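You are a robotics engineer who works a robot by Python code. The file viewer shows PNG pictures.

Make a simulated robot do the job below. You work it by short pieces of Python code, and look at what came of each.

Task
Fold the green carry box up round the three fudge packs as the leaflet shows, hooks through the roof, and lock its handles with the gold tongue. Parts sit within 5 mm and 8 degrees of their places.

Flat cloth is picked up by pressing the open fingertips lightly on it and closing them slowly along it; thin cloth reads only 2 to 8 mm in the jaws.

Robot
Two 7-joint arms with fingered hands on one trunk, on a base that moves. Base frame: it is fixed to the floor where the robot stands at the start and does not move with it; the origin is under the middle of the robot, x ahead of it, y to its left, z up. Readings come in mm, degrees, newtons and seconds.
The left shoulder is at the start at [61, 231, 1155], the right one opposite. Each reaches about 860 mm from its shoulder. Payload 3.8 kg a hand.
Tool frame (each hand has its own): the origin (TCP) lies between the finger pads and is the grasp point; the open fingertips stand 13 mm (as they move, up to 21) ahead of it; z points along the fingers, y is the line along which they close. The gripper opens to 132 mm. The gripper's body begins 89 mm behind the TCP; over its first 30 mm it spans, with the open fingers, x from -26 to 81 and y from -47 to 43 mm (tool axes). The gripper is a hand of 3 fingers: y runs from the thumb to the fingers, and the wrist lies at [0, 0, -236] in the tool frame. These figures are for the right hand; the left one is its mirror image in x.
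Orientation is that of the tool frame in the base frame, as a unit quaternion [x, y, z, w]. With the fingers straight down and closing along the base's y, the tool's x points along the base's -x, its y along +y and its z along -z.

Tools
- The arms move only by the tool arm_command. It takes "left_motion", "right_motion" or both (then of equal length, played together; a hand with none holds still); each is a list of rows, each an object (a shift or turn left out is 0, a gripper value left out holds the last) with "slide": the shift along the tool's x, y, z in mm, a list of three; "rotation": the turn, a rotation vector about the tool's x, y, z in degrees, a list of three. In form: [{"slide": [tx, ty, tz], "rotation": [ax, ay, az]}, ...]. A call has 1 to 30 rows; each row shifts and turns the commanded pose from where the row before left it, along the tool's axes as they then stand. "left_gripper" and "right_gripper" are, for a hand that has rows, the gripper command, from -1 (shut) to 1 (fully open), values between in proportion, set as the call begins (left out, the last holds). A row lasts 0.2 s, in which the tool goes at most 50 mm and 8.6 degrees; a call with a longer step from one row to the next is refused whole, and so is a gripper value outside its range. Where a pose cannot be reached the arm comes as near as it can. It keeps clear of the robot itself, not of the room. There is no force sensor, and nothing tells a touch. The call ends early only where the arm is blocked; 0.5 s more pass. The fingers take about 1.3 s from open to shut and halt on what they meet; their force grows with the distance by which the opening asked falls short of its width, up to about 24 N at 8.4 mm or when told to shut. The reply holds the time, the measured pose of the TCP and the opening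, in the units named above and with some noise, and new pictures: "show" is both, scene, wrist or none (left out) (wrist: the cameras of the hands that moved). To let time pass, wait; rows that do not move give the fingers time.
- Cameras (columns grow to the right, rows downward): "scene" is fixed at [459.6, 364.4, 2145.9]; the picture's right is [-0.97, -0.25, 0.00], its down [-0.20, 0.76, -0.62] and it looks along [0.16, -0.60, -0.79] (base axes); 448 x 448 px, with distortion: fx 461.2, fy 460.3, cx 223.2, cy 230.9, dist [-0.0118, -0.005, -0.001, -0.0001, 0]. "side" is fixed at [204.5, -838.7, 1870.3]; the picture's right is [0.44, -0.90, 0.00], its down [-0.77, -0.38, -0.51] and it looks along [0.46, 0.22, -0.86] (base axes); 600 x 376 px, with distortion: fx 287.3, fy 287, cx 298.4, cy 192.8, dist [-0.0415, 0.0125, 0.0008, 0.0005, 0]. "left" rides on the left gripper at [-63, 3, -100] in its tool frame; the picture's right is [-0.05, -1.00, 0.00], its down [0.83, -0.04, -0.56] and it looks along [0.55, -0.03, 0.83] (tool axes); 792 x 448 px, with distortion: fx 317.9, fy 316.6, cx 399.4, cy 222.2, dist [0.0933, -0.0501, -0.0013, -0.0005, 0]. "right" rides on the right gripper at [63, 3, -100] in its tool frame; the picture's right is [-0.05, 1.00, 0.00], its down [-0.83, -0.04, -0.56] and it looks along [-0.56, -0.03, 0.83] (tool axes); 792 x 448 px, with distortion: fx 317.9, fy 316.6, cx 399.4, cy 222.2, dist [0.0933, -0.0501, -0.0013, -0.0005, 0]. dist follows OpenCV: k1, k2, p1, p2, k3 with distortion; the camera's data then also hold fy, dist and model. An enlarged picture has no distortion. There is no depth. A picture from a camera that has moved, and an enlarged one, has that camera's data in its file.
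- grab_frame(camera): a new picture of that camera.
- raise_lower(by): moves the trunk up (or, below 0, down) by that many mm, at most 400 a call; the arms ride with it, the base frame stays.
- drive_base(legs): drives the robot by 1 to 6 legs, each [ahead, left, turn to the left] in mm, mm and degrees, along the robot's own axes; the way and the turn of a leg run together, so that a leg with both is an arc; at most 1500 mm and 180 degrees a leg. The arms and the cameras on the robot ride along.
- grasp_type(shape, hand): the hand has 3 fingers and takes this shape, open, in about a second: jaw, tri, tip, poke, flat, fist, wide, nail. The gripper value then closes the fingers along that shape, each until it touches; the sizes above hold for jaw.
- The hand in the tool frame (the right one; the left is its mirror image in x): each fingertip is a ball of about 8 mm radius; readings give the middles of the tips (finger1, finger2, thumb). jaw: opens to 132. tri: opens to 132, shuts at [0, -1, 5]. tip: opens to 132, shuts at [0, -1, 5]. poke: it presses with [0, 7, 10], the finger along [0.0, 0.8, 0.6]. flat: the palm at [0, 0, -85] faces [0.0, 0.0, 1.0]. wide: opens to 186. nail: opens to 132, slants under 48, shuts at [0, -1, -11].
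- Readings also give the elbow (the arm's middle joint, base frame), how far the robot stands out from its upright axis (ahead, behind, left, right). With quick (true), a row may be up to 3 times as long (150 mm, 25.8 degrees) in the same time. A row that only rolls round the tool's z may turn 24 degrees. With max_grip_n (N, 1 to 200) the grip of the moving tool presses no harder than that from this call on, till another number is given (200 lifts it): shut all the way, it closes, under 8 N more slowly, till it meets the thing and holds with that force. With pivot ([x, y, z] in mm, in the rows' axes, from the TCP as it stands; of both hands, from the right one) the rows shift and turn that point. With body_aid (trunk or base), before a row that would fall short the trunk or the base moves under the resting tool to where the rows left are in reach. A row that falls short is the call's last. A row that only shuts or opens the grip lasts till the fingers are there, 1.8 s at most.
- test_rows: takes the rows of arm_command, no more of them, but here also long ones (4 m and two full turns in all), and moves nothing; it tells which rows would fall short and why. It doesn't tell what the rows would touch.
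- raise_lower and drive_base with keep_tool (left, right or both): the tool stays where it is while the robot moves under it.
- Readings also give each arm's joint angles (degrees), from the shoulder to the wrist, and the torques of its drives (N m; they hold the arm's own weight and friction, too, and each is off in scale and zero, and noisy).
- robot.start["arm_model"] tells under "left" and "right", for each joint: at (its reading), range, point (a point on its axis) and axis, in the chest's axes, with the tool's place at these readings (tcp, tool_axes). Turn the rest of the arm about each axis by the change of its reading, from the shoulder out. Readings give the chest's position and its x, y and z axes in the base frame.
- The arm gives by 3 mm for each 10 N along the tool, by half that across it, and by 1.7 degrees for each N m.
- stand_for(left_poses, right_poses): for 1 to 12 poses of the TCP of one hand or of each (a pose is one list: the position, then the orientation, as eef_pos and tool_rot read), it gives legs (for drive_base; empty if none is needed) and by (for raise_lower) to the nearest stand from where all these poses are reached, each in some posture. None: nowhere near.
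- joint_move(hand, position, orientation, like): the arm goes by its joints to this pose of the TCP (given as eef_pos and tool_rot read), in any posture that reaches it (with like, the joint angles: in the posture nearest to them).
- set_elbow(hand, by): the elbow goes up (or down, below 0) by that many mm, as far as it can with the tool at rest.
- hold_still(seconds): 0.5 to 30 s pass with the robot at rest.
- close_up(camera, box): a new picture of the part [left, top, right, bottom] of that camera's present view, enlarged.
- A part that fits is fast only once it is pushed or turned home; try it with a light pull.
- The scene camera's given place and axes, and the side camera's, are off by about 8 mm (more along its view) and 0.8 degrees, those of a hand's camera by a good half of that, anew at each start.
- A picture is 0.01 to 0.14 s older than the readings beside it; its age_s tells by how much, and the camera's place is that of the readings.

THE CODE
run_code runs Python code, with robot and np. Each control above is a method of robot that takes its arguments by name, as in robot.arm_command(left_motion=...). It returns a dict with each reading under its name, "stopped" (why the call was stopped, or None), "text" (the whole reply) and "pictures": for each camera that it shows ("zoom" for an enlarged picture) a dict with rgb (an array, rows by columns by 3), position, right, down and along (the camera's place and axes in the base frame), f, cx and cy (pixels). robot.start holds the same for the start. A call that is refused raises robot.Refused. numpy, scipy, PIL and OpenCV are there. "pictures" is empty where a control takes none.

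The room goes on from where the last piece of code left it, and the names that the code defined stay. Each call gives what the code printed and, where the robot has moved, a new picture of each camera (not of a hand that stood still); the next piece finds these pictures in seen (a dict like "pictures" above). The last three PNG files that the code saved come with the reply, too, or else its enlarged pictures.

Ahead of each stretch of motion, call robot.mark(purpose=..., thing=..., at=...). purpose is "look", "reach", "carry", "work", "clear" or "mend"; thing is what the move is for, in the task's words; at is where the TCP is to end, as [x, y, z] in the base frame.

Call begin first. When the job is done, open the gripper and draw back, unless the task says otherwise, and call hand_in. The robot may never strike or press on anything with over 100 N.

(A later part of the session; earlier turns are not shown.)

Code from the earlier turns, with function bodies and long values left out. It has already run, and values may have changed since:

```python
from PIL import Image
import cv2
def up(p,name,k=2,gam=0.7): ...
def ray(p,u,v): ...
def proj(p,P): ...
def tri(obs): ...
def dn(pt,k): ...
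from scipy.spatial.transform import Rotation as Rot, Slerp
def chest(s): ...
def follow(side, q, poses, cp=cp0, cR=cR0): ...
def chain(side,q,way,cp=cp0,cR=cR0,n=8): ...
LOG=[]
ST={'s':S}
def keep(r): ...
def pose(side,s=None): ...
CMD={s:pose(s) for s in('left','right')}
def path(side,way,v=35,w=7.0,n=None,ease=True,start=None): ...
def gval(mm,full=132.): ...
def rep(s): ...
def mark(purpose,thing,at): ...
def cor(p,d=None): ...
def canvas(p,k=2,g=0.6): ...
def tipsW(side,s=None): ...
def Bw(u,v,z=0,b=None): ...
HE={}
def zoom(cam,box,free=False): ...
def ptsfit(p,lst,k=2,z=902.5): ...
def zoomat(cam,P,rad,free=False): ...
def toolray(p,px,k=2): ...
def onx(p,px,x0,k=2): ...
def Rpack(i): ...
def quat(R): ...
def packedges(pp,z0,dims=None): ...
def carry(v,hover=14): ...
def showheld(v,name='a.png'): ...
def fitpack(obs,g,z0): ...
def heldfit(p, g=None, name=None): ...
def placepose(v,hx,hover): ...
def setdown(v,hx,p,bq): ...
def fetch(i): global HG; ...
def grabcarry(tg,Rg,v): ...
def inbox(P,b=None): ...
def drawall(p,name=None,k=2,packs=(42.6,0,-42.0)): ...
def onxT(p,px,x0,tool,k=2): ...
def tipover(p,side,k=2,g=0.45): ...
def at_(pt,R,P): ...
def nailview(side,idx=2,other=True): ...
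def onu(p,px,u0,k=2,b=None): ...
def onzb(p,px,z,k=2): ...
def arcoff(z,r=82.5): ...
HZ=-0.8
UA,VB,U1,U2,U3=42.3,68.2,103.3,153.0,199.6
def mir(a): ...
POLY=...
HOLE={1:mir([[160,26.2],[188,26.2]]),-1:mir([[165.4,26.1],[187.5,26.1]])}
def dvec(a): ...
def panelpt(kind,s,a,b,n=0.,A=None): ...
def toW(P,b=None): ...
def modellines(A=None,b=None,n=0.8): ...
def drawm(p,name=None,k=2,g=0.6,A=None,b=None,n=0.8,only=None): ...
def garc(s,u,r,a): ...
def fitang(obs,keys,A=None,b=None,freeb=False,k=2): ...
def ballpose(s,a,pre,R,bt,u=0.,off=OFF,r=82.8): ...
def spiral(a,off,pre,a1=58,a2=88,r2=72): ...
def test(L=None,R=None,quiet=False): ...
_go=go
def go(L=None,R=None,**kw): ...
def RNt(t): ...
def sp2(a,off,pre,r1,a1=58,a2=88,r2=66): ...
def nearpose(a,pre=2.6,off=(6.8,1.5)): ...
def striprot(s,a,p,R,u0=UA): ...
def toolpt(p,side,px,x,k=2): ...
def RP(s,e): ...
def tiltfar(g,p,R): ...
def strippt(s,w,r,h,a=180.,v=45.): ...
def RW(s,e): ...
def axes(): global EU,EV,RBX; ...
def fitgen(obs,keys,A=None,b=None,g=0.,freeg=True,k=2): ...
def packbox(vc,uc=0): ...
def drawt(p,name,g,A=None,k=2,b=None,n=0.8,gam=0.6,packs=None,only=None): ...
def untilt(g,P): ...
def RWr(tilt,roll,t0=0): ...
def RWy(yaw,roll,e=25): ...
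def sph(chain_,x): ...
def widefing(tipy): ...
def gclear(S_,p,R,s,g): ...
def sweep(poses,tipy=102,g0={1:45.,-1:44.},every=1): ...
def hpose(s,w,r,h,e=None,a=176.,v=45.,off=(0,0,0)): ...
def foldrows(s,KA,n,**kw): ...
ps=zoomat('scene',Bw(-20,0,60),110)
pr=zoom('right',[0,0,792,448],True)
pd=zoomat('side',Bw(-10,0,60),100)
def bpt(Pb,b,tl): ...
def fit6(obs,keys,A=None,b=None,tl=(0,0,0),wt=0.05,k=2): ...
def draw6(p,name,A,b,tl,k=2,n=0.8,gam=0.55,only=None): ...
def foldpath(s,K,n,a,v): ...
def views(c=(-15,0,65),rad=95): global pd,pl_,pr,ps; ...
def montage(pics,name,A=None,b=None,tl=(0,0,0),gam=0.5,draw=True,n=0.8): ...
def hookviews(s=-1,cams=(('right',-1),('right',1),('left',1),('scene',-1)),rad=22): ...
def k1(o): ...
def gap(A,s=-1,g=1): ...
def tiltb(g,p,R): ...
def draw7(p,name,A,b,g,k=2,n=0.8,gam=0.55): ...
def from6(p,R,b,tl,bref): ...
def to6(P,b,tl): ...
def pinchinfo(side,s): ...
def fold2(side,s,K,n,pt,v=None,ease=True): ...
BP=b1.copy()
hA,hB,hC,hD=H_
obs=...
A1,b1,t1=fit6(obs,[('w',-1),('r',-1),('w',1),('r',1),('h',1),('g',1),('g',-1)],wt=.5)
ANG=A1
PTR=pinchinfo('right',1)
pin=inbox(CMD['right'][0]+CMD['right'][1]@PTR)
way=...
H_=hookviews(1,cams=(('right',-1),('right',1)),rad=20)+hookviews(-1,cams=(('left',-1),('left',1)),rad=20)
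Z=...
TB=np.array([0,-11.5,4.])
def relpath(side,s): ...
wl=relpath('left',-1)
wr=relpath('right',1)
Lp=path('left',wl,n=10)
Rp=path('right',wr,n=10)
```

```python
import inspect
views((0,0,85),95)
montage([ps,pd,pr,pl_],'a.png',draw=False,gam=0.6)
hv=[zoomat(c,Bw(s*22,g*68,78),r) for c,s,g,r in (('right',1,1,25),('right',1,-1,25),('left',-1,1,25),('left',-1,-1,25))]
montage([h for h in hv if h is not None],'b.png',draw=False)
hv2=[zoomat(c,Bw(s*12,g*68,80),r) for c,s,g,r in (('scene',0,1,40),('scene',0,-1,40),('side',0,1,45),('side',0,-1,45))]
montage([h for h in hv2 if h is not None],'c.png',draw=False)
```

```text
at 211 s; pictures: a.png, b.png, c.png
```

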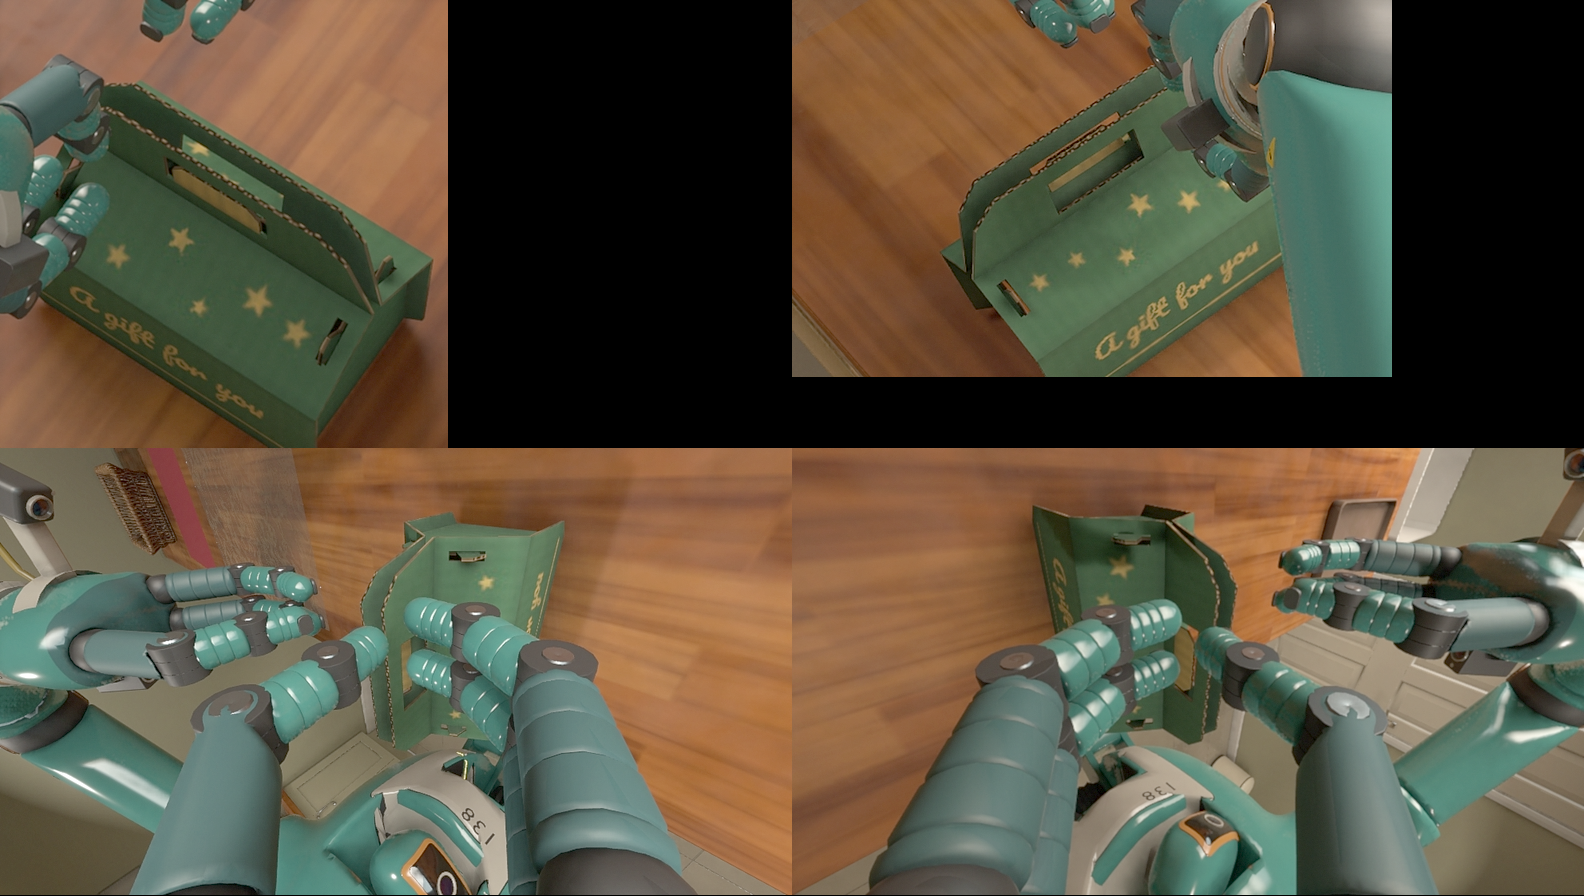

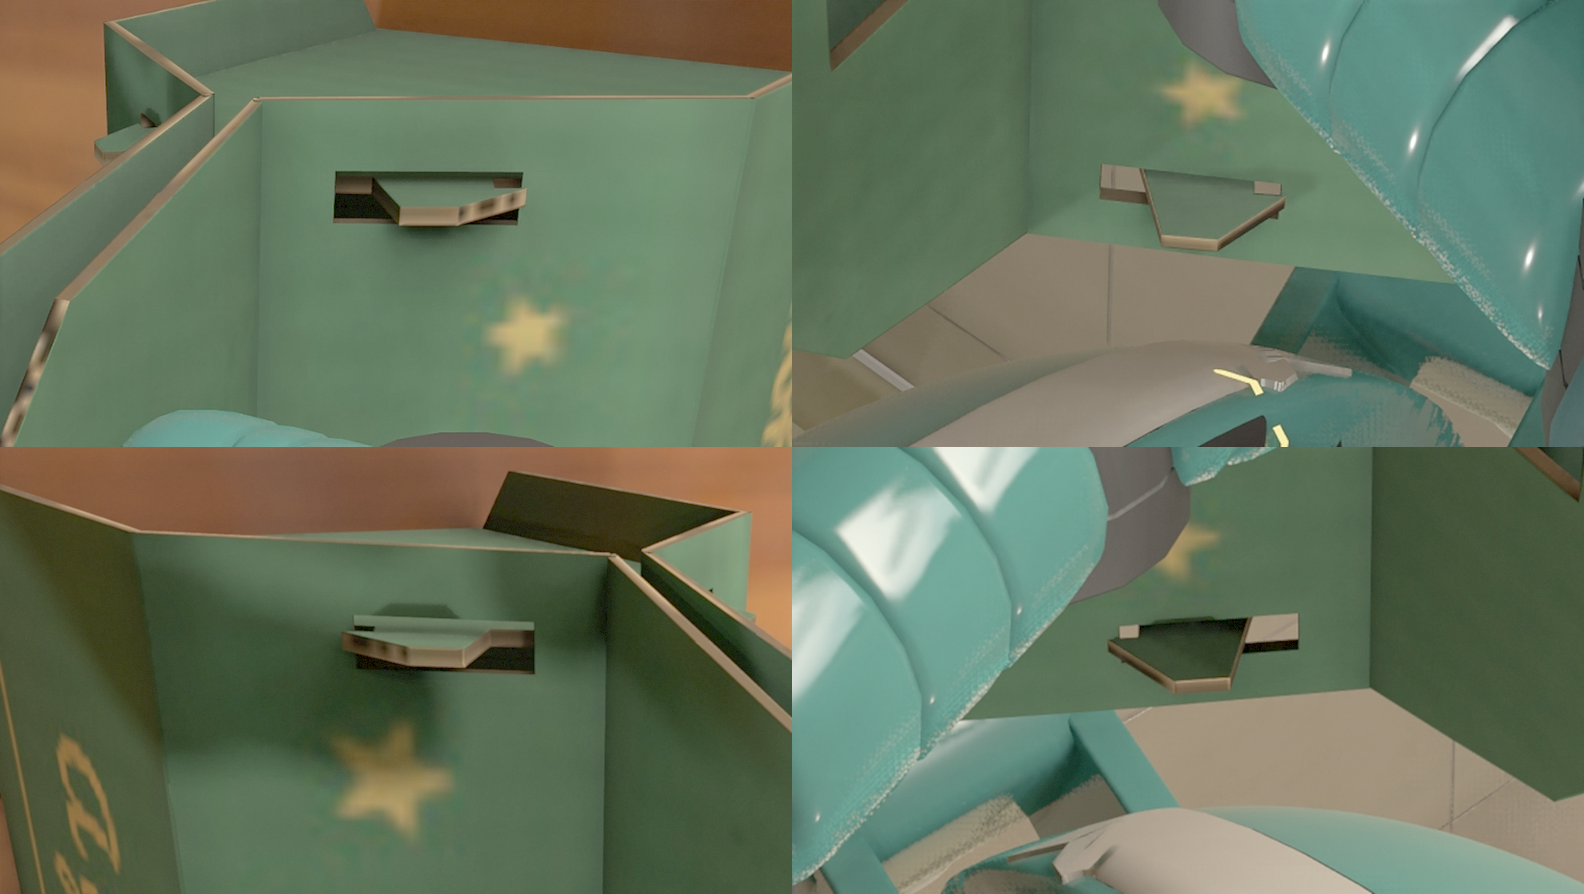

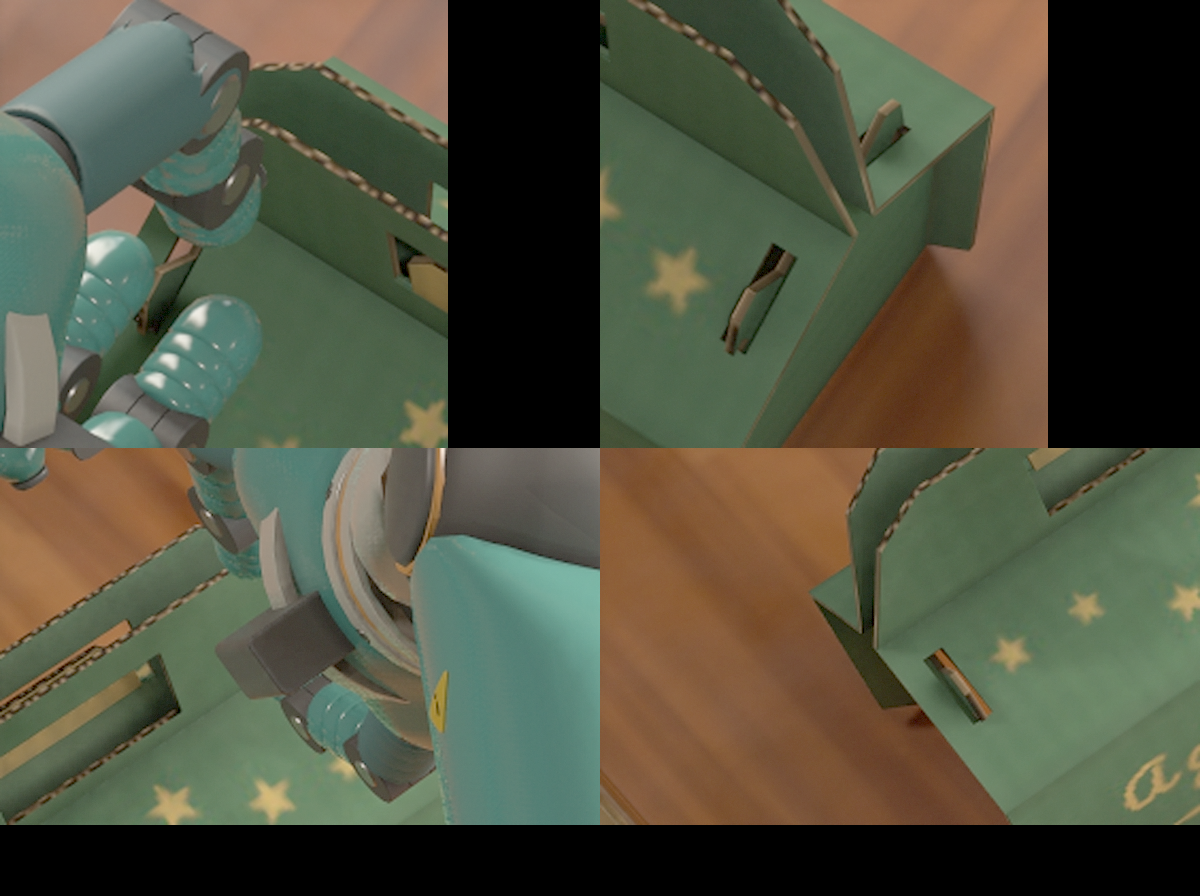

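```python
hvA=[zoomat(c,Bw(s*28,g*68,74),r) for c,s,g,r in (('right',1,1,10),('right',1,-1,16),('left',-1,1,10),('left',-1,-1,16))]
montage(hvA,'a.png',draw=False,gam=0.45)
prz=zoom('right',[330,20,640,320]);plz=zoom('left',[200,20,510,320])
up(prz,'b.png',2,0.6);up(plz,'c.png',2,0.6)
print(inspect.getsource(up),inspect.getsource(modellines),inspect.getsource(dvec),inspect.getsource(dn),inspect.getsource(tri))
print(UA,U1,U2,VB,HZ)
```

```text
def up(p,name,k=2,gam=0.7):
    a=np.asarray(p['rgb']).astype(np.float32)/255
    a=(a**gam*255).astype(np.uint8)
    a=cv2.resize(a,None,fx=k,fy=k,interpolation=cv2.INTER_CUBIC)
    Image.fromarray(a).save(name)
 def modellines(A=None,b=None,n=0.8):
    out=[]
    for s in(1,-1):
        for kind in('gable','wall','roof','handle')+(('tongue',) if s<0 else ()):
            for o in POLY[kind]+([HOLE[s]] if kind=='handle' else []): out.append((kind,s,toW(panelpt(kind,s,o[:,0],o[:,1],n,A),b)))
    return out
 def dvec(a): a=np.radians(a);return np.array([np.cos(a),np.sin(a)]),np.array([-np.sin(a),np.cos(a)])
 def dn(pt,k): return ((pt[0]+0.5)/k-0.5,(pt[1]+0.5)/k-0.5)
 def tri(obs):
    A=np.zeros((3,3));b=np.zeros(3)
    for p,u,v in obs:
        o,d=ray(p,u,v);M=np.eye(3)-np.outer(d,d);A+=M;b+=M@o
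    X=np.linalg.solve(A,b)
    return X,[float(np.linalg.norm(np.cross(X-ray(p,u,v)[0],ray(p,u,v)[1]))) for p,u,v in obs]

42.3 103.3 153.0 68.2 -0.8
at 211 s; pictures: a.png, b.png, c.png
```

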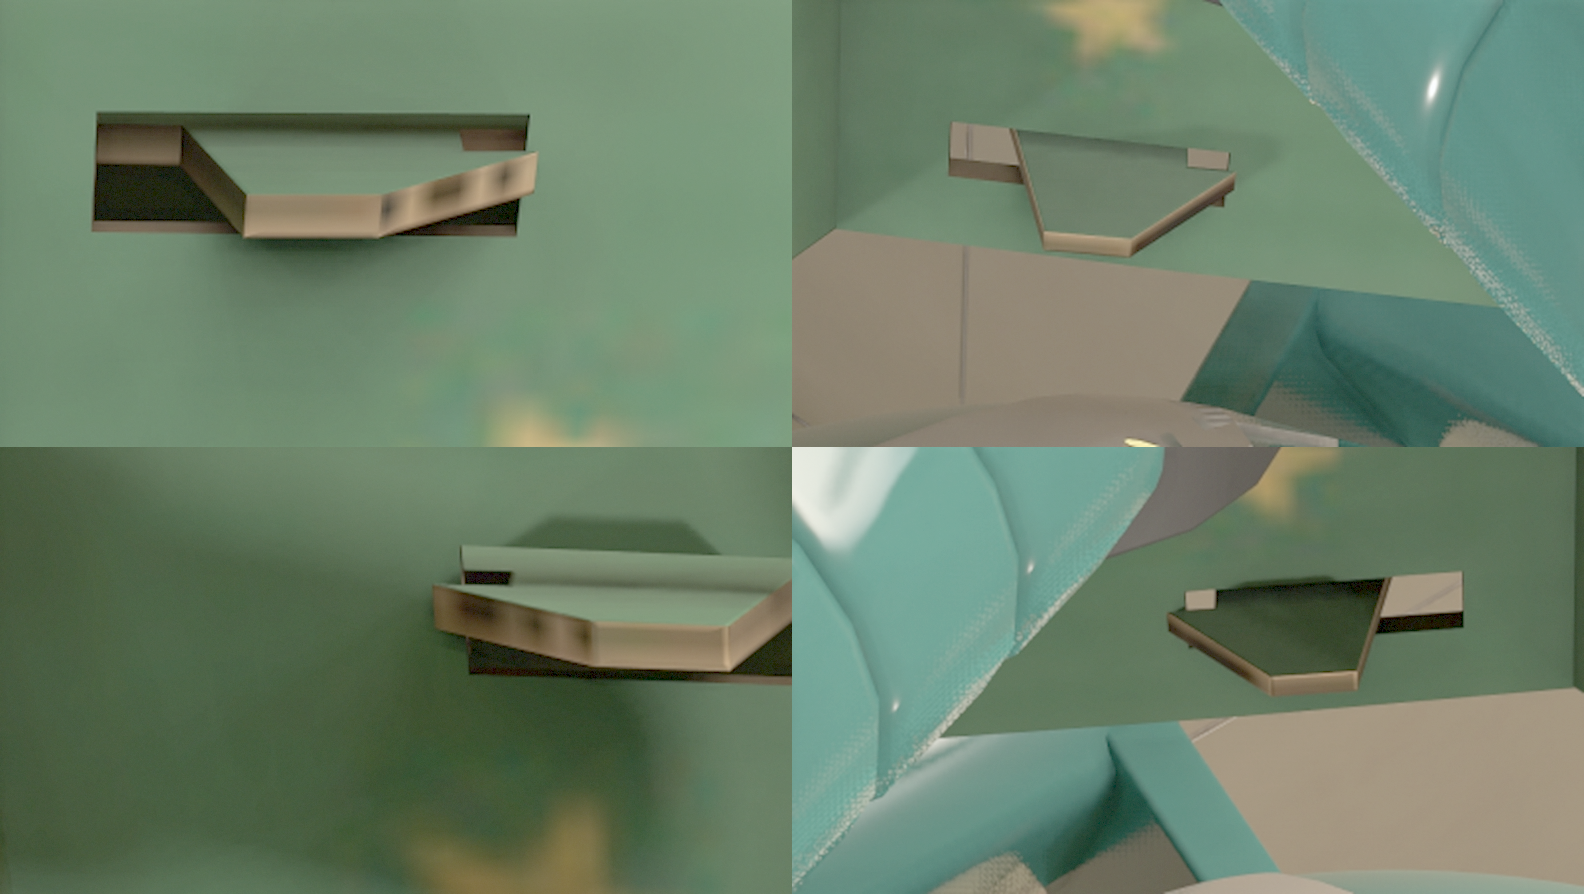

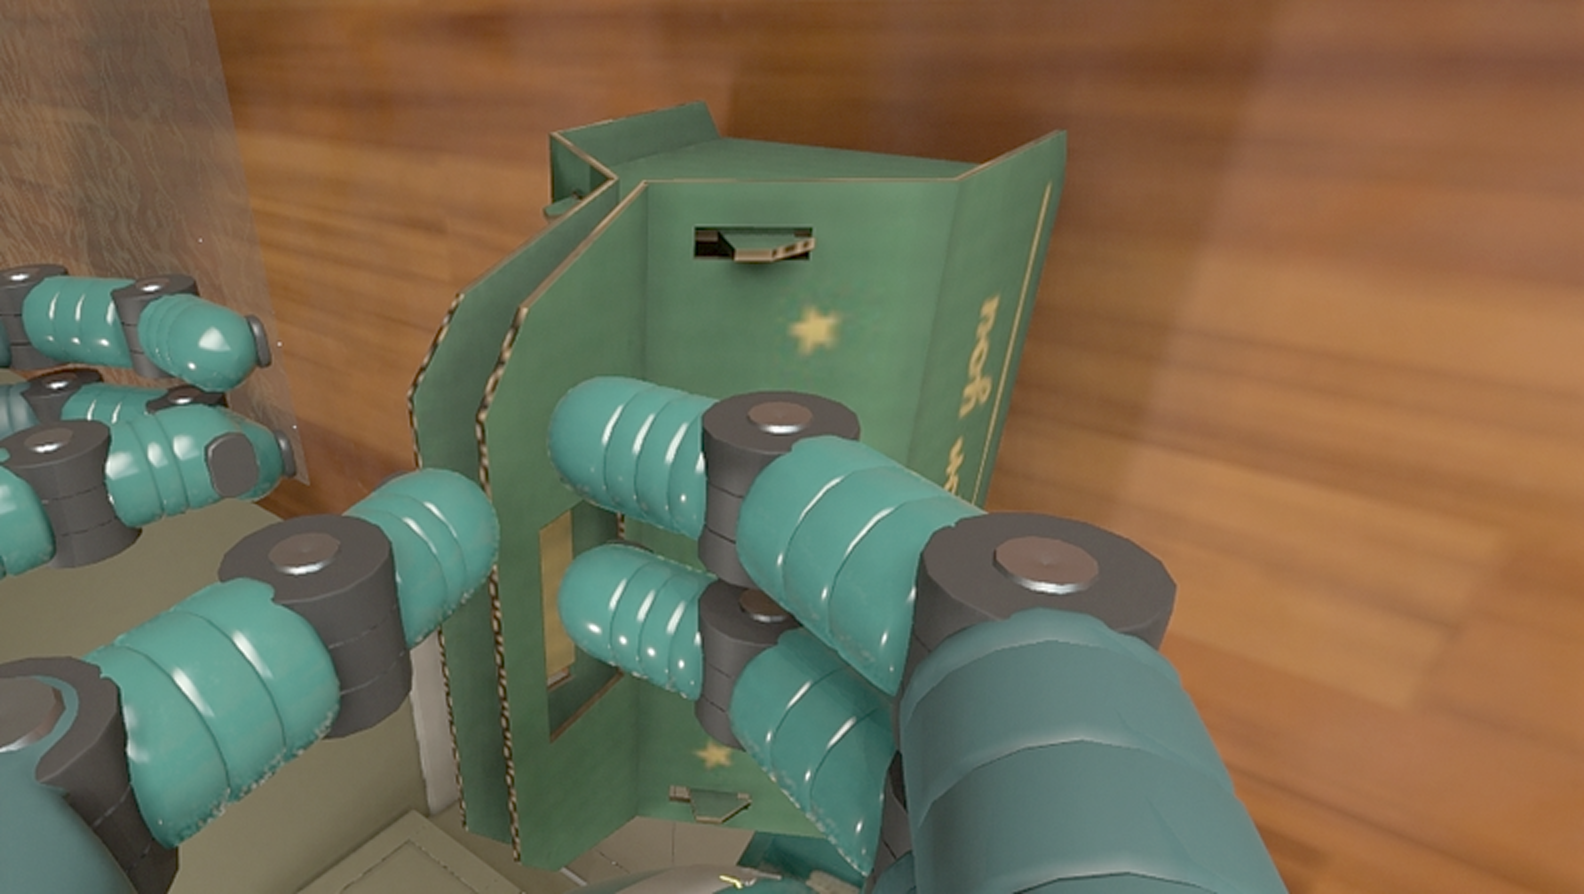

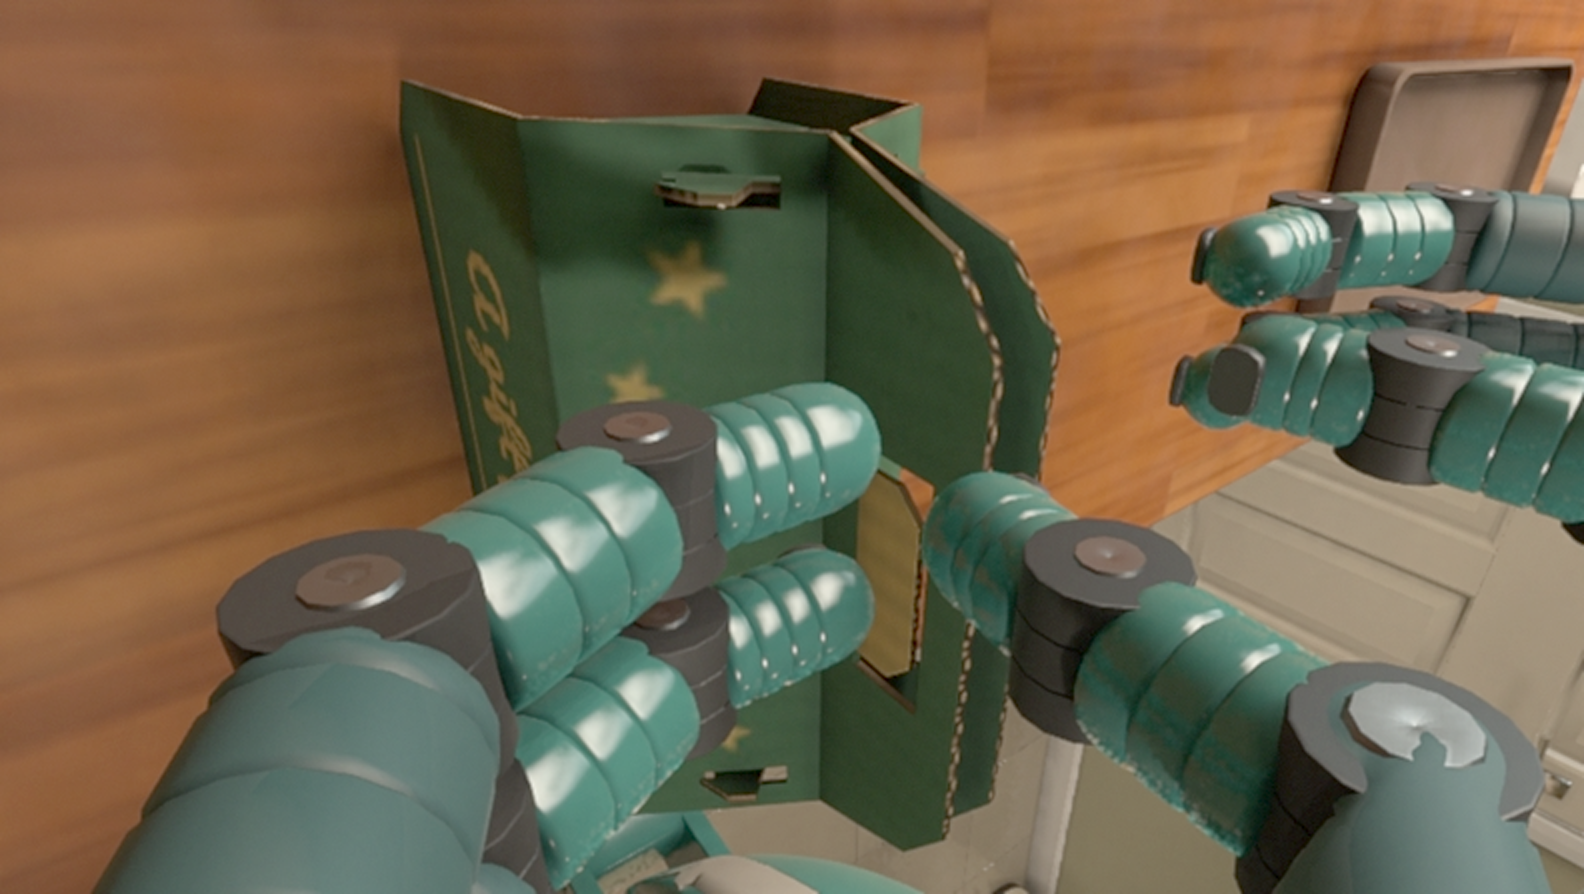

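```python
print(POLY['handle'],POLY['roof'],POLY['tongue'],HOLE)
E=77.8
obs=[(prz,(645,182),'roof',1,153,E,0),(prz,(958,178),'roof',1,103.3,E,0),(prz,(1063,131),'wall',1,42.3,E,0),(prz,(614,177),'roof',-1,153,E,0),(prz,(553,134),'roof',-1,103.3,E,0),(prz,(702,102),'wall',-1,42.3,E,0),
(prz,(523,309),'handle',1,187.4,65.9,0),(prz,(459,295),'handle',-1,187.4,65.9,0),(prz,(517,860),'handle',1,199.4,-52,0),(prz,(466,828),'handle',-1,199.4,-52,0),(prz,(638,817),'roof',1,153,-E,-.8),
(plz,(403,81),'wall',-1,42.3,E,0),(plz,(521,118),'roof',-1,103.3,E,0),(plz,(833,132),'roof',-1,153,E,0),(plz,(853,130),'roof',1,153,E,0),(plz,(919,105),'roof',1,103.3,E,0),(plz,(765,79),'wall',1,42.3,E,0),
(plz,(959,255),'handle',-1,187.4,65.9,0),(plz,(1012,241),'handle',1,187.4,65.9,0),(plz,(820,798),'roof',-1,153,-E,-.8),(plz,(908,849),'handle',-1,187.4,-65.9,-.8),(plz,(945,838),'handle',-1,199.4,-52,0),(plz,(992,800),'handle',1,199.4,-52,0)]
obs2=k1([(hv2[1],(253,235),'roof',-1,153,-E,0),(hv2[1],(274,211),'roof',1,153,-E,0),(hv2[1],(393,108),'roof',1,103.3,-E,0),(hv2[1],(372,248),'wall',1,42.3,-E,0),(hv2[1],(195,124),'handle',-1,187.4,-65.9,0),(hv2[1],(238,70),'handle',1,187.4,-65.9,0),
(hv2[3],(277,201),'roof',1,153,-E,0),(hv2[3],(262,184),'roof',-1,153,-E,0),(hv2[3],(212,148),'roof',-1,103.3,-E,0),(hv2[3],(280,101),'handle',1,187.4,-65.9,0),(hv2[3],(250,67),'handle',-1,187.4,-65.9,0),(hv2[3],(286,261),'wall',-1,42.3,-E,0)])
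keys=[('w',1),('w',-1),('r',1),('r',-1),('h',1),('h',-1)]
for o in (obs[:11],obs[11:],obs2,obs+obs2):
    A_,b_,t_=fit6(o,keys,wt=1)
    print([panelpt('handle',s,[153,199.4],0.,0,A_)[:,[0,2]].round(1).tolist() for s in(-1,1)])
```

```text
[array([[153. ,  77.8],
       [187.4,  65.9],
       [199.6,  52. ],
       [199.6, -52. ],
       [187.4, -65.9],
       [153. , -77.8]])] [array([[103.3,  77.8],
       [153. ,  77.8],
       [153. , -77.8],
       [103.3, -77.8]]), array([[124.3,  65.4],
       [144.3,  65.4],
       [144.3,  70.7],
       [124.3,  70.7]]), array([[124.3, -65.4],
       [144.3, -65.4],
       [144.3, -70.7],
       [124.3, -70.7]])] [array([[165.4,  22.3],
       [178.5,  22.3],
       [184.5,  16.3],
       [184.5, -16.3],
       [178.5, -22.3],
       [165.4, -22.3]])] {1: array([[160. ,  26.2],
       [188. ,  26.2],
       [188. , -26.2],
       [160. , -26.2]]), -1: array([[165.4,  26.1],
       [187.5,  26.1],
       [187.5, -26.1],
       [165.4, -26.1]])}
{('w', 1): 84.2, ('w', -1): 91.3, ('r', 1): 149.0, ('r', -1): 146.6, ('h', 1): 85.6, ('h', -1): 82.2} db [0.7 1.8] -1.22 tilt [-0.18  0.18 -0.15]
res [0.5 0.8 1.7 0.8 0.8 2.7 0.6 0.3 0.1 0.6 0.2]
[[[0.5, 87.5], [-5.7, 133.5]], [[5.9, 85.5], [9.5, 131.8]]]
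{('w', 1): 90.8, ('w', -1): 85.5, ('r', 1): 148.2, ('r', -1): 148.0, ('h', 1): 80.2, ('h', -1): 85.6} db [4.9 1.2] -1.59 tilt [-0.09 -0.23 -0.07]
res [1.4 0.3 0.3 0.6 0.6 2.3 0.7 0.2 0.7 0.8 0.5 0.6]
[[[-4.9, 86.3], [-8.4, 132.6]], [[-0.7, 86.4], [7.2, 132.1]]]
{('w', 1): 86.7, ('w', -1): 88.9, ('r', 1): 147.9, ('r', -1): 146.8, ('h', 1): 83.7, ('h', -1): 83.7} db [2.9 1.9] -2.05 tilt [-0.19 -0.14 -0.02]
res [0.8 0.4 0.4 4.1 0.6 0.7 0.6 0.3 0.9 0.7 0.5 4.2]
[[[-2.0, 87.4], [-7.1, 133.5]], [[3.7, 86.5], [8.8, 132.6]]]
{('w', 1): 86.8, ('w', -1): 87.8, ('r', 1): 148.6, ('r', -1): 147.2, ('h', 1): 83.8, ('h', -1): 84.4} db [2.7 1.3] -1.53 tilt [-0.35 -0.03 -0.24]
res [0.2 1.7 1.6 0.6 1.3 4.8 0.4 0.6 0.5 0.5 1.6 1.8 0.5 0.3 0.6 1.4 4.6 1.2 0.9 1.3 0.5 0.5 0.2 0.6 0.  0.8 3.8 0.2 0.4 0.8 0.7 1.6 1.1 0.9 4.8]
[[[-2.8, 87.1], [-7.4, 133.2]], [[3.2, 86.0], [8.3, 132.1]]]
at 211 s; pictures: none, as the robot has not moved
```

```python
ob=[o for o in obs+obs2 if o[2]!='wall']
ob_w=[o for o in obs+obs2]
A_,b_,t_=fit6(ob_w,keys,wt=3)
print(type(LOG),len(LOG)); 
print(LOG[-1] if not isinstance(LOG[-1],dict) else list(LOG[-1].keys()))
print([k for k in ST['s'].keys()])
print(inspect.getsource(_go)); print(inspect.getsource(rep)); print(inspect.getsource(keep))
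```

```text
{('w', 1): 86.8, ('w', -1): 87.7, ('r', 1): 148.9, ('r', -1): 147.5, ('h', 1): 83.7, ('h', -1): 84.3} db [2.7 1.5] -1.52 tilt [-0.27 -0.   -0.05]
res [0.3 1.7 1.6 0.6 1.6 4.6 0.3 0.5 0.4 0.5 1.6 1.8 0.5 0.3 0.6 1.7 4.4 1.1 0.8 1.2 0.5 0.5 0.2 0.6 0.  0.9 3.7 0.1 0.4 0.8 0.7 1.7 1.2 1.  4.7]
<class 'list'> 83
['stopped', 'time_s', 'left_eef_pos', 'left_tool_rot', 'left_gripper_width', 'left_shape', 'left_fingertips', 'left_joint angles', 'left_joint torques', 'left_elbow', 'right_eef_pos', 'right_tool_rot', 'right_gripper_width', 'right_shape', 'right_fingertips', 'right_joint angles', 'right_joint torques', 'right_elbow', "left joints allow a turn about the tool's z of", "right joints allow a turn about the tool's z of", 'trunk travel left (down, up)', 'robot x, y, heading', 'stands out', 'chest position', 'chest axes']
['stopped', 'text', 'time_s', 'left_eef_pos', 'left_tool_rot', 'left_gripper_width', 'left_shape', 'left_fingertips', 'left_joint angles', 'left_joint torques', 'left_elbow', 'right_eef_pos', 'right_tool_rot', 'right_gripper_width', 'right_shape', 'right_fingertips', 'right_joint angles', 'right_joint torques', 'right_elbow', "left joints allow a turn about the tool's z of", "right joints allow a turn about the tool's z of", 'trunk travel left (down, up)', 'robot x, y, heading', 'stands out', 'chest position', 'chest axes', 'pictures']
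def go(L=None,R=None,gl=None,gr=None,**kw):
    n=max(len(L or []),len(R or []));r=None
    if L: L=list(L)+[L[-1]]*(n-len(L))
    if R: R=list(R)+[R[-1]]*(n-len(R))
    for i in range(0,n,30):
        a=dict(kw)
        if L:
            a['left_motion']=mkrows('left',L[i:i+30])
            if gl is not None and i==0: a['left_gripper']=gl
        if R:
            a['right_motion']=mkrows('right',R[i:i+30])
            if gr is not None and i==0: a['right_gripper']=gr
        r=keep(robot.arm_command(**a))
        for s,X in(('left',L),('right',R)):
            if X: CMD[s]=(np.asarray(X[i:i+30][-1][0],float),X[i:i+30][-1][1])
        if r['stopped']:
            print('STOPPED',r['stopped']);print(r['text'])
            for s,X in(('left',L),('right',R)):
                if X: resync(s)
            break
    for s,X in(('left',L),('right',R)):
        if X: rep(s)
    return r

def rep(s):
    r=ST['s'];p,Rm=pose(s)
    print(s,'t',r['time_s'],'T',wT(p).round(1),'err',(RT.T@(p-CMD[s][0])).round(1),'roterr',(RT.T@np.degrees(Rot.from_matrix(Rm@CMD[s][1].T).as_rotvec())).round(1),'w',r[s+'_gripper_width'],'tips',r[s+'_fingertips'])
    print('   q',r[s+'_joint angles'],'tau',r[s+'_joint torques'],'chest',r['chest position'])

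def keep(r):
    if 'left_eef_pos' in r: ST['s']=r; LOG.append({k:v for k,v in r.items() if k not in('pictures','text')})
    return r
at 211 s; pictures: none, as the robot has not moved
```

```python
rows=set()
for l in LOG:
    for s in('left','right'):
        if l[s+'_shape']=='jaw': rows.add((round(l[s+'_gripper_width']),s[0],str(l[s+'_fingertips'])))
for r in sorted(rows): print(r)
s_=ST['s']
for k in ['robot x, y, heading','chest position','chest axes','trunk travel left (down, up)','left_elbow','right_elbow']: print(k,s_[k])
print(inbox(np.array(s_['chest position'])),inbox(np.array(s_['left_elbow'])),inbox(np.array(s_['right_elbow'])))
for s in('left','right'): print([j['range'] for j in robot.start['arm_model'][s]['joints']] if 'joints' in robot.start['arm_model'][s] else robot.start['arm_model'][s])
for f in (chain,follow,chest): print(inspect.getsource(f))
```

```text
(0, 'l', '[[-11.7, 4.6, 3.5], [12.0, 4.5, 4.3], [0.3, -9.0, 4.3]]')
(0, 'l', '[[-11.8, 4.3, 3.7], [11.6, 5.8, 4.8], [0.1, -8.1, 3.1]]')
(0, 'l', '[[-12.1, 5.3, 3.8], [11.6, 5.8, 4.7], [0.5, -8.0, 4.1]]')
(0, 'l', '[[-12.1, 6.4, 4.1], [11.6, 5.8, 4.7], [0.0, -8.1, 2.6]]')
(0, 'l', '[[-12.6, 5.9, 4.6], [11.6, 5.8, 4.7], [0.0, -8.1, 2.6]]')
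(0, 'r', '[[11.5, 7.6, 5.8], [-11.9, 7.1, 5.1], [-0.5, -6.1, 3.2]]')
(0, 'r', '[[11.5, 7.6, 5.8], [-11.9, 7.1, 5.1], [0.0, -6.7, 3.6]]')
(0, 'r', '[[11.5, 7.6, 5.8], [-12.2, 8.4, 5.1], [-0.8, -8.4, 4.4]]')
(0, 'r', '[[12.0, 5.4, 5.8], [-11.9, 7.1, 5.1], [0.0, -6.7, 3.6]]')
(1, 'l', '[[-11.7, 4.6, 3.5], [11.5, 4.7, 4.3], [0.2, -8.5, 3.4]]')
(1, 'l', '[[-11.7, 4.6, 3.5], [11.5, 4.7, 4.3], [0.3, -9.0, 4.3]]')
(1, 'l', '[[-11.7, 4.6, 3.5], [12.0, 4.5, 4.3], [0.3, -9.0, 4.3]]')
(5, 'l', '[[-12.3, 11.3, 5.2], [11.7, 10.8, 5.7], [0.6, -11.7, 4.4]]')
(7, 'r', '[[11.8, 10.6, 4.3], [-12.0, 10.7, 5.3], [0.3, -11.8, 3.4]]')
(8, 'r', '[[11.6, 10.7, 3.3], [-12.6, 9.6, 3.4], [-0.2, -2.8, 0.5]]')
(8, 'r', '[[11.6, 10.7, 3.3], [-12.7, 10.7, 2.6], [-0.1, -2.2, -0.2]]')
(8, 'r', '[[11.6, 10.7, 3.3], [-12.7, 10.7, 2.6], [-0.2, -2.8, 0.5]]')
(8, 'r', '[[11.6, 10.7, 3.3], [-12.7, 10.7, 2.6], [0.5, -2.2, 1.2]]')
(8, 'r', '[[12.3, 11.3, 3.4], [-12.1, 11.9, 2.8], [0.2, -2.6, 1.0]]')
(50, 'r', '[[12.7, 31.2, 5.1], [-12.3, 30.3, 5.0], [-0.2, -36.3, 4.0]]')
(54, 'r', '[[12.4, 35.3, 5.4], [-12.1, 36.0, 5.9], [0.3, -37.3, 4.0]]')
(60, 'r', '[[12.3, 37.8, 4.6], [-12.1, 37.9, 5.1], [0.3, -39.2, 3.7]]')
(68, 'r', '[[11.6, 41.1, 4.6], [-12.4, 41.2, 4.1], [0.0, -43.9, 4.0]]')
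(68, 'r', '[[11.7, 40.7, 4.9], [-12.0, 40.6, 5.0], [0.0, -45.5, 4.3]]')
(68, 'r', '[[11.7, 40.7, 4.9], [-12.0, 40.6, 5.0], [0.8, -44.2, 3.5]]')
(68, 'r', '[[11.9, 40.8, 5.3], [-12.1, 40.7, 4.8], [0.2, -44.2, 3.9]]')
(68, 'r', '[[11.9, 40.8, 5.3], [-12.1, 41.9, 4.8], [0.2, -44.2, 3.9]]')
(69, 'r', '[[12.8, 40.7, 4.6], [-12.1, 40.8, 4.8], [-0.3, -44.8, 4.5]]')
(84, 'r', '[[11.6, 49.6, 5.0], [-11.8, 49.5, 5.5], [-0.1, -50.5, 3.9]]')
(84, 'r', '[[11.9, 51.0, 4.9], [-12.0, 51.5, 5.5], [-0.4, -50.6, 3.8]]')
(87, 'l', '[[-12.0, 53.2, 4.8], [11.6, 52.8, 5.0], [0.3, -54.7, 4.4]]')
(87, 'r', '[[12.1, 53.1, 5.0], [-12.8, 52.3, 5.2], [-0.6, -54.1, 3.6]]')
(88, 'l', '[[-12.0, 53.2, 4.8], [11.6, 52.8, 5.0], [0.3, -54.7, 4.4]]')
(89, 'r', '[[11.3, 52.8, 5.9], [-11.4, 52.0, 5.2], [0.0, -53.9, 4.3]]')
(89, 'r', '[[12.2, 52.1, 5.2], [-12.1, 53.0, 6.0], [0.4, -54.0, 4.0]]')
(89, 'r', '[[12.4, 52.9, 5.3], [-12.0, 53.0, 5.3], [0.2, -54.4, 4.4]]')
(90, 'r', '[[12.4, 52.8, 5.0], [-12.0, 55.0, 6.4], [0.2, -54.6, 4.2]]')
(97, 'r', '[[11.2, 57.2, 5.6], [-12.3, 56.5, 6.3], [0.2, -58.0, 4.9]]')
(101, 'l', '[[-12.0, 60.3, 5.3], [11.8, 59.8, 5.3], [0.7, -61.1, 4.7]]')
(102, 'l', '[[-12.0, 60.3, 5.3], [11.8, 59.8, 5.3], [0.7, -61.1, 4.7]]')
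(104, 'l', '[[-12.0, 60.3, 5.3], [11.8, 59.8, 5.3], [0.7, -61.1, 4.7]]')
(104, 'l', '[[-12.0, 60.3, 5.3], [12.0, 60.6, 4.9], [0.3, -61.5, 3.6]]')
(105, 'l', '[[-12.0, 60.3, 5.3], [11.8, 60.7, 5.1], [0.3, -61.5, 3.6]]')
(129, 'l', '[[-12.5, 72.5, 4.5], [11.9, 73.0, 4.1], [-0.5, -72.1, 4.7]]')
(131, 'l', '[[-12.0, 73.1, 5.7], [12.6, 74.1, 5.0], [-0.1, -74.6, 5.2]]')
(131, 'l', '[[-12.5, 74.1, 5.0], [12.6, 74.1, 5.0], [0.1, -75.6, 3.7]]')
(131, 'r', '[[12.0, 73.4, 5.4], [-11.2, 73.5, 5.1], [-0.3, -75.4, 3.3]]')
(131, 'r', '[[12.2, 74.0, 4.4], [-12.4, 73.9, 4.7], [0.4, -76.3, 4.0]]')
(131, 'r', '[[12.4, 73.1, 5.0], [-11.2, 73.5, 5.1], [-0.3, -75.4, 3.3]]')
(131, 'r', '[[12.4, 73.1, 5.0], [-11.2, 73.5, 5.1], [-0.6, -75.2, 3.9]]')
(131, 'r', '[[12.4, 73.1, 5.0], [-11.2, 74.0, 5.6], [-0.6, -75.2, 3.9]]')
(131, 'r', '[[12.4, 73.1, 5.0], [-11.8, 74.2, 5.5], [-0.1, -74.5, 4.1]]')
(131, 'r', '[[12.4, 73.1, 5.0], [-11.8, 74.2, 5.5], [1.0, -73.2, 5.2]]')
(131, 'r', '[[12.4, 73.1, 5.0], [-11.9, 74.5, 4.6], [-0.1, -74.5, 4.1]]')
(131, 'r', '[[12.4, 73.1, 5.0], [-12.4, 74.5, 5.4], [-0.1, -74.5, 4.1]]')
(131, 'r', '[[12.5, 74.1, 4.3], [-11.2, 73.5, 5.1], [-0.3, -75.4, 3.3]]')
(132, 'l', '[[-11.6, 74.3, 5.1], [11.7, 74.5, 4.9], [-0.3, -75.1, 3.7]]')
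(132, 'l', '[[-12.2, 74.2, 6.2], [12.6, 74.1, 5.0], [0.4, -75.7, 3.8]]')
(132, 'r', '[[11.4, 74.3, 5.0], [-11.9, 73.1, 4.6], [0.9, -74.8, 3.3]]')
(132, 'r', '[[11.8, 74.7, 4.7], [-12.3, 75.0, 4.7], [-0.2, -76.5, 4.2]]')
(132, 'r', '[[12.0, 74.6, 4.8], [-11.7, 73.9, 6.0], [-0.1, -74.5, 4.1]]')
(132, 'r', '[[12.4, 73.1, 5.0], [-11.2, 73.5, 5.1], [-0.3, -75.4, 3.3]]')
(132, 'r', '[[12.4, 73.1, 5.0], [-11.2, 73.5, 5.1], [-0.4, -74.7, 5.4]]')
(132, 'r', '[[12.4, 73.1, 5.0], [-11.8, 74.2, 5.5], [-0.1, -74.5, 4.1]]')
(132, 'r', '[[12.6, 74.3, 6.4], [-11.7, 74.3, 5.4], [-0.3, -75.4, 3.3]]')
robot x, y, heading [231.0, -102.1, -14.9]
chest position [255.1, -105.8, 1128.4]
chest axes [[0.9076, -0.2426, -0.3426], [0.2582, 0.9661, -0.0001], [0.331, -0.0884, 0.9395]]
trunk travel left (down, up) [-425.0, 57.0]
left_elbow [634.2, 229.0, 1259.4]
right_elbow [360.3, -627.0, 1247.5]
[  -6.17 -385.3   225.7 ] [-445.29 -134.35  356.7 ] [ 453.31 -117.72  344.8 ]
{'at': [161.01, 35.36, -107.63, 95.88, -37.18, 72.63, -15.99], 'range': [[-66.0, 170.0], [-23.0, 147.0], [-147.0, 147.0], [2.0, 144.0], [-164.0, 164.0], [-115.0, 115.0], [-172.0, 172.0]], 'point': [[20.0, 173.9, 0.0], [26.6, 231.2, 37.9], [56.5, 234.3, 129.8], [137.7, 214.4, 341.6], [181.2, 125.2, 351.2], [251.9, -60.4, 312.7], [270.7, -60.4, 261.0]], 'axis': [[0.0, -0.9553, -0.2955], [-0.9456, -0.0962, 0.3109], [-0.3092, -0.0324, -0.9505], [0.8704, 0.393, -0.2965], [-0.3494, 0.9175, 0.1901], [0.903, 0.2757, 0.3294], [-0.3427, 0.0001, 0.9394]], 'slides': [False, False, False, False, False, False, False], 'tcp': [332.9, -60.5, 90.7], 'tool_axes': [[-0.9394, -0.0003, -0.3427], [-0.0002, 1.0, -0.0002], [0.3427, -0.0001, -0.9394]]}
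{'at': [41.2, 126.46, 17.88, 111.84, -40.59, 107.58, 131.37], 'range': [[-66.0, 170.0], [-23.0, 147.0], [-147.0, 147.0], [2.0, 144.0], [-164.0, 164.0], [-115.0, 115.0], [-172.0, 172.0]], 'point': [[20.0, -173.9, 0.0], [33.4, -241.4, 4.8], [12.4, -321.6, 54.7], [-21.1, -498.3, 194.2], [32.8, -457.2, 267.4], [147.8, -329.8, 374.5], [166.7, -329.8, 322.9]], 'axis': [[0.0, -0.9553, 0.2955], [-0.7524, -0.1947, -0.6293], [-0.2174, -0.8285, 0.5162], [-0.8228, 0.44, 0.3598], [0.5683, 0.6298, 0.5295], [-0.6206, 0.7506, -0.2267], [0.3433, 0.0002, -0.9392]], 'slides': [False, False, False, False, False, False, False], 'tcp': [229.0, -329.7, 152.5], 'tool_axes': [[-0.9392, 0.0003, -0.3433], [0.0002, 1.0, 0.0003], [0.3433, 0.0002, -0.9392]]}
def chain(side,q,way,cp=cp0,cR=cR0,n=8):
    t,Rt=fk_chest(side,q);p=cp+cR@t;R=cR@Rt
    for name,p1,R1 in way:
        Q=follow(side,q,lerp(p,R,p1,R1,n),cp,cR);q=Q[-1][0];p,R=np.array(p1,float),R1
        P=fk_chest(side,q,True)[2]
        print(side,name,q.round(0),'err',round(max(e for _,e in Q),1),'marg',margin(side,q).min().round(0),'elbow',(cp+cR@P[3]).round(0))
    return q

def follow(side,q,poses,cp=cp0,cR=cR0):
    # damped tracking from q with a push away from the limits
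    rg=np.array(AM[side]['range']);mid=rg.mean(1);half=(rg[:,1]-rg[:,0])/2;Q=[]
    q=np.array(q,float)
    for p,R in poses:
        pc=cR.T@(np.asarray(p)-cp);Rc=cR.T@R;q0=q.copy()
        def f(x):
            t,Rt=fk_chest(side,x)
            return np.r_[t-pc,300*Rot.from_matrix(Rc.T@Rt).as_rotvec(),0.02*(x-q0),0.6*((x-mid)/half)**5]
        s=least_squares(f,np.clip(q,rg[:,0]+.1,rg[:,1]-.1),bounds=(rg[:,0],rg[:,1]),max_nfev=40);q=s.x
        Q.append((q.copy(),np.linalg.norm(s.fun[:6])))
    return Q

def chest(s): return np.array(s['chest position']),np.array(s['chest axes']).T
at 211 s; pictures: none, as the robot has not moved
```

```python
BP_old=BP.copy();BP=b_.copy();ANG=A_;axes();print(BP)
def toolpt(p,side,px,x):
    o,d=ray(p,*dn(px,2));P,R=pose(side);o=R.T@(o-P);d=R.T@d;return (o+d*(x-o[0])/d[0]).round(1)
for hw in (8,9.5,11):
    print(hw,'L',[toolpt(plz,'left',px,x) for px,x in(((637,427),-12-hw),((350,582),-12-hw),((1109,555),-hw),((1412,722),-hw))])
    print(hw,'R',[toolpt(prz,'right',px,x) for px,x in(((780,417),12+hw),((1046,563),12+hw),((304,553),hw))])
print('ball L',toolpt(plz,'left',(822,440),-12),toolpt(plz,'left',(812,605),12),toolpt(plz,'left',(982,530),0))
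# other hand's joints seen across
for nm,o in (('Lthumb DIP',[(plz,*dn((1109,555),2)),(prz,*dn((45,443),2))]),('Lf DIP',[(plz,*dn((637,427),2)),(prz,*dn((155,287),2))]),('Lf PIP',[(plz,*dn((350,582),2)),(prz,*dn((15,277),2))])):
    X,e=tri(o);P,R=pose('left');print(nm,(R.T@(X-P)).round(1),np.round(e,1))
for nm,o in (('Rthumb DIP',[(prz,*dn((304,553),2)),(plz,*dn((1432,345),2))]),('Rf DIP',[(prz,*dn((780,417),2)),(plz,*dn((1315,199),2))]),('Rf PIP',[(prz,*dn((1046,563),2)),(plz,*dn((1452,189),2))])):
    X,e=tri(o);P,R=pose('right');print(nm,(R.T@(X-P)).round(1),np.round(e,1))
print(inbox(tipsW('left')).round(1),inbox(tipsW('right')).round(1))
```

```text
[ 618.35 -238.88  902.7  -110.33]
8 L [array([-20. ,  31.1,  -4.4]), array([-20. ,  45.9, -36.2]), array([ -8. , -21.2,  -6.4]), array([ -8. , -44.4, -33.6])]
8 R [array([20. , 25.6, -4.5]), array([ 20. ,  40.3, -35.2]), array([  8. , -26.8,  -7.9])]
9.5 L [array([-21.5,  30.2,  -7.7]), array([-21.5,  44.4, -38.4]), array([ -9.5, -20.6,  -8.9]), array([ -9.5, -43.2, -35.4])]
9.5 R [array([21.5, 24.8, -7.9]), array([ 21.5,  38.9, -37.5]), array([  9.5, -26. , -10.5])]
11 L [array([-23. ,  29.2, -11. ]), array([-23. ,  42.9, -40.6]), array([-11. , -19.9, -11.5]), array([-11. , -41.9, -37.2])]
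11 R [array([ 23. ,  24. , -11.3]), array([ 23. ,  37.6, -39.9]), array([ 11. , -25.2, -13. ])]
ball L [-12.   12.8  12. ] [12.  14.2 10.2] [ 0.  -8.4 12.2]
Lthumb DIP [-12.7 -19.4 -16. ] [1. 1.]
Lf DIP [-22.6  29.1 -10.9] [0.3 0.3]
Lf PIP [-23.7  41.3 -42.9] [0.7 0.7]
Rthumb DIP [ 10.5 -25.4 -11. ] [0.6 0.6]
Rf DIP [20.8 25.1 -6.5] [0. 0.]
Rf PIP [ 21.6  39.1 -37.3] [0.3 0.3]
[[-52.   53.  141.8]
 [-50.6  29.1 141.8]
 [-35.6  40.5 158.4]] [[ 44.8  64.8 142.7]
 [ 44.7  41.  141.9]
 [ 29.6  52.9 159. ]]
at 211 s; pictures: none, as the robot has not moved
```

```python
print(HE)
im=canvas(plz,2,0.6)
for side in('left','right'):
    for t in tipsW(side):
        for pc,col in((cor(plz),(255,255,0)),(plz,(255,0,0))):
            px=proj(pc,t);z=(t-pc['position'])@pc['along'];cv2.circle(im,tuple(int(x*2) for x in px),int(8*pc['f']/z*2),col,1)
Image.fromarray(im).save('a.png')
im=canvas(prz,2,0.6)
for side in('left','right'):
    for t in tipsW(side):
        for pc,col in((cor(prz),(255,255,0)),(prz,(255,0,0))):
            px=proj(pc,t);z=(t-pc['position'])@pc['along'];cv2.circle(im,tuple(int(x*2) for x in px),int(8*pc['f']/z*2),col,1)
Image.fromarray(im).save('b.png')
```

```text
{'left': (array([ -63.1,    2.6, -100.2]), array([[-0.05,  0.83,  0.55],
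       [-1.  , -0.04, -0.03],
       [ 0.  , -0.56,  0.83]])), 'right': (array([  63.1,    2.6, -100.2]), array([[-0.05, -0.83, -0.55],
       [ 1.  , -0.04, -0.03],
       [-0.  , -0.56,  0.83]]))}
at 211 s; pictures: a.png, b.png
```

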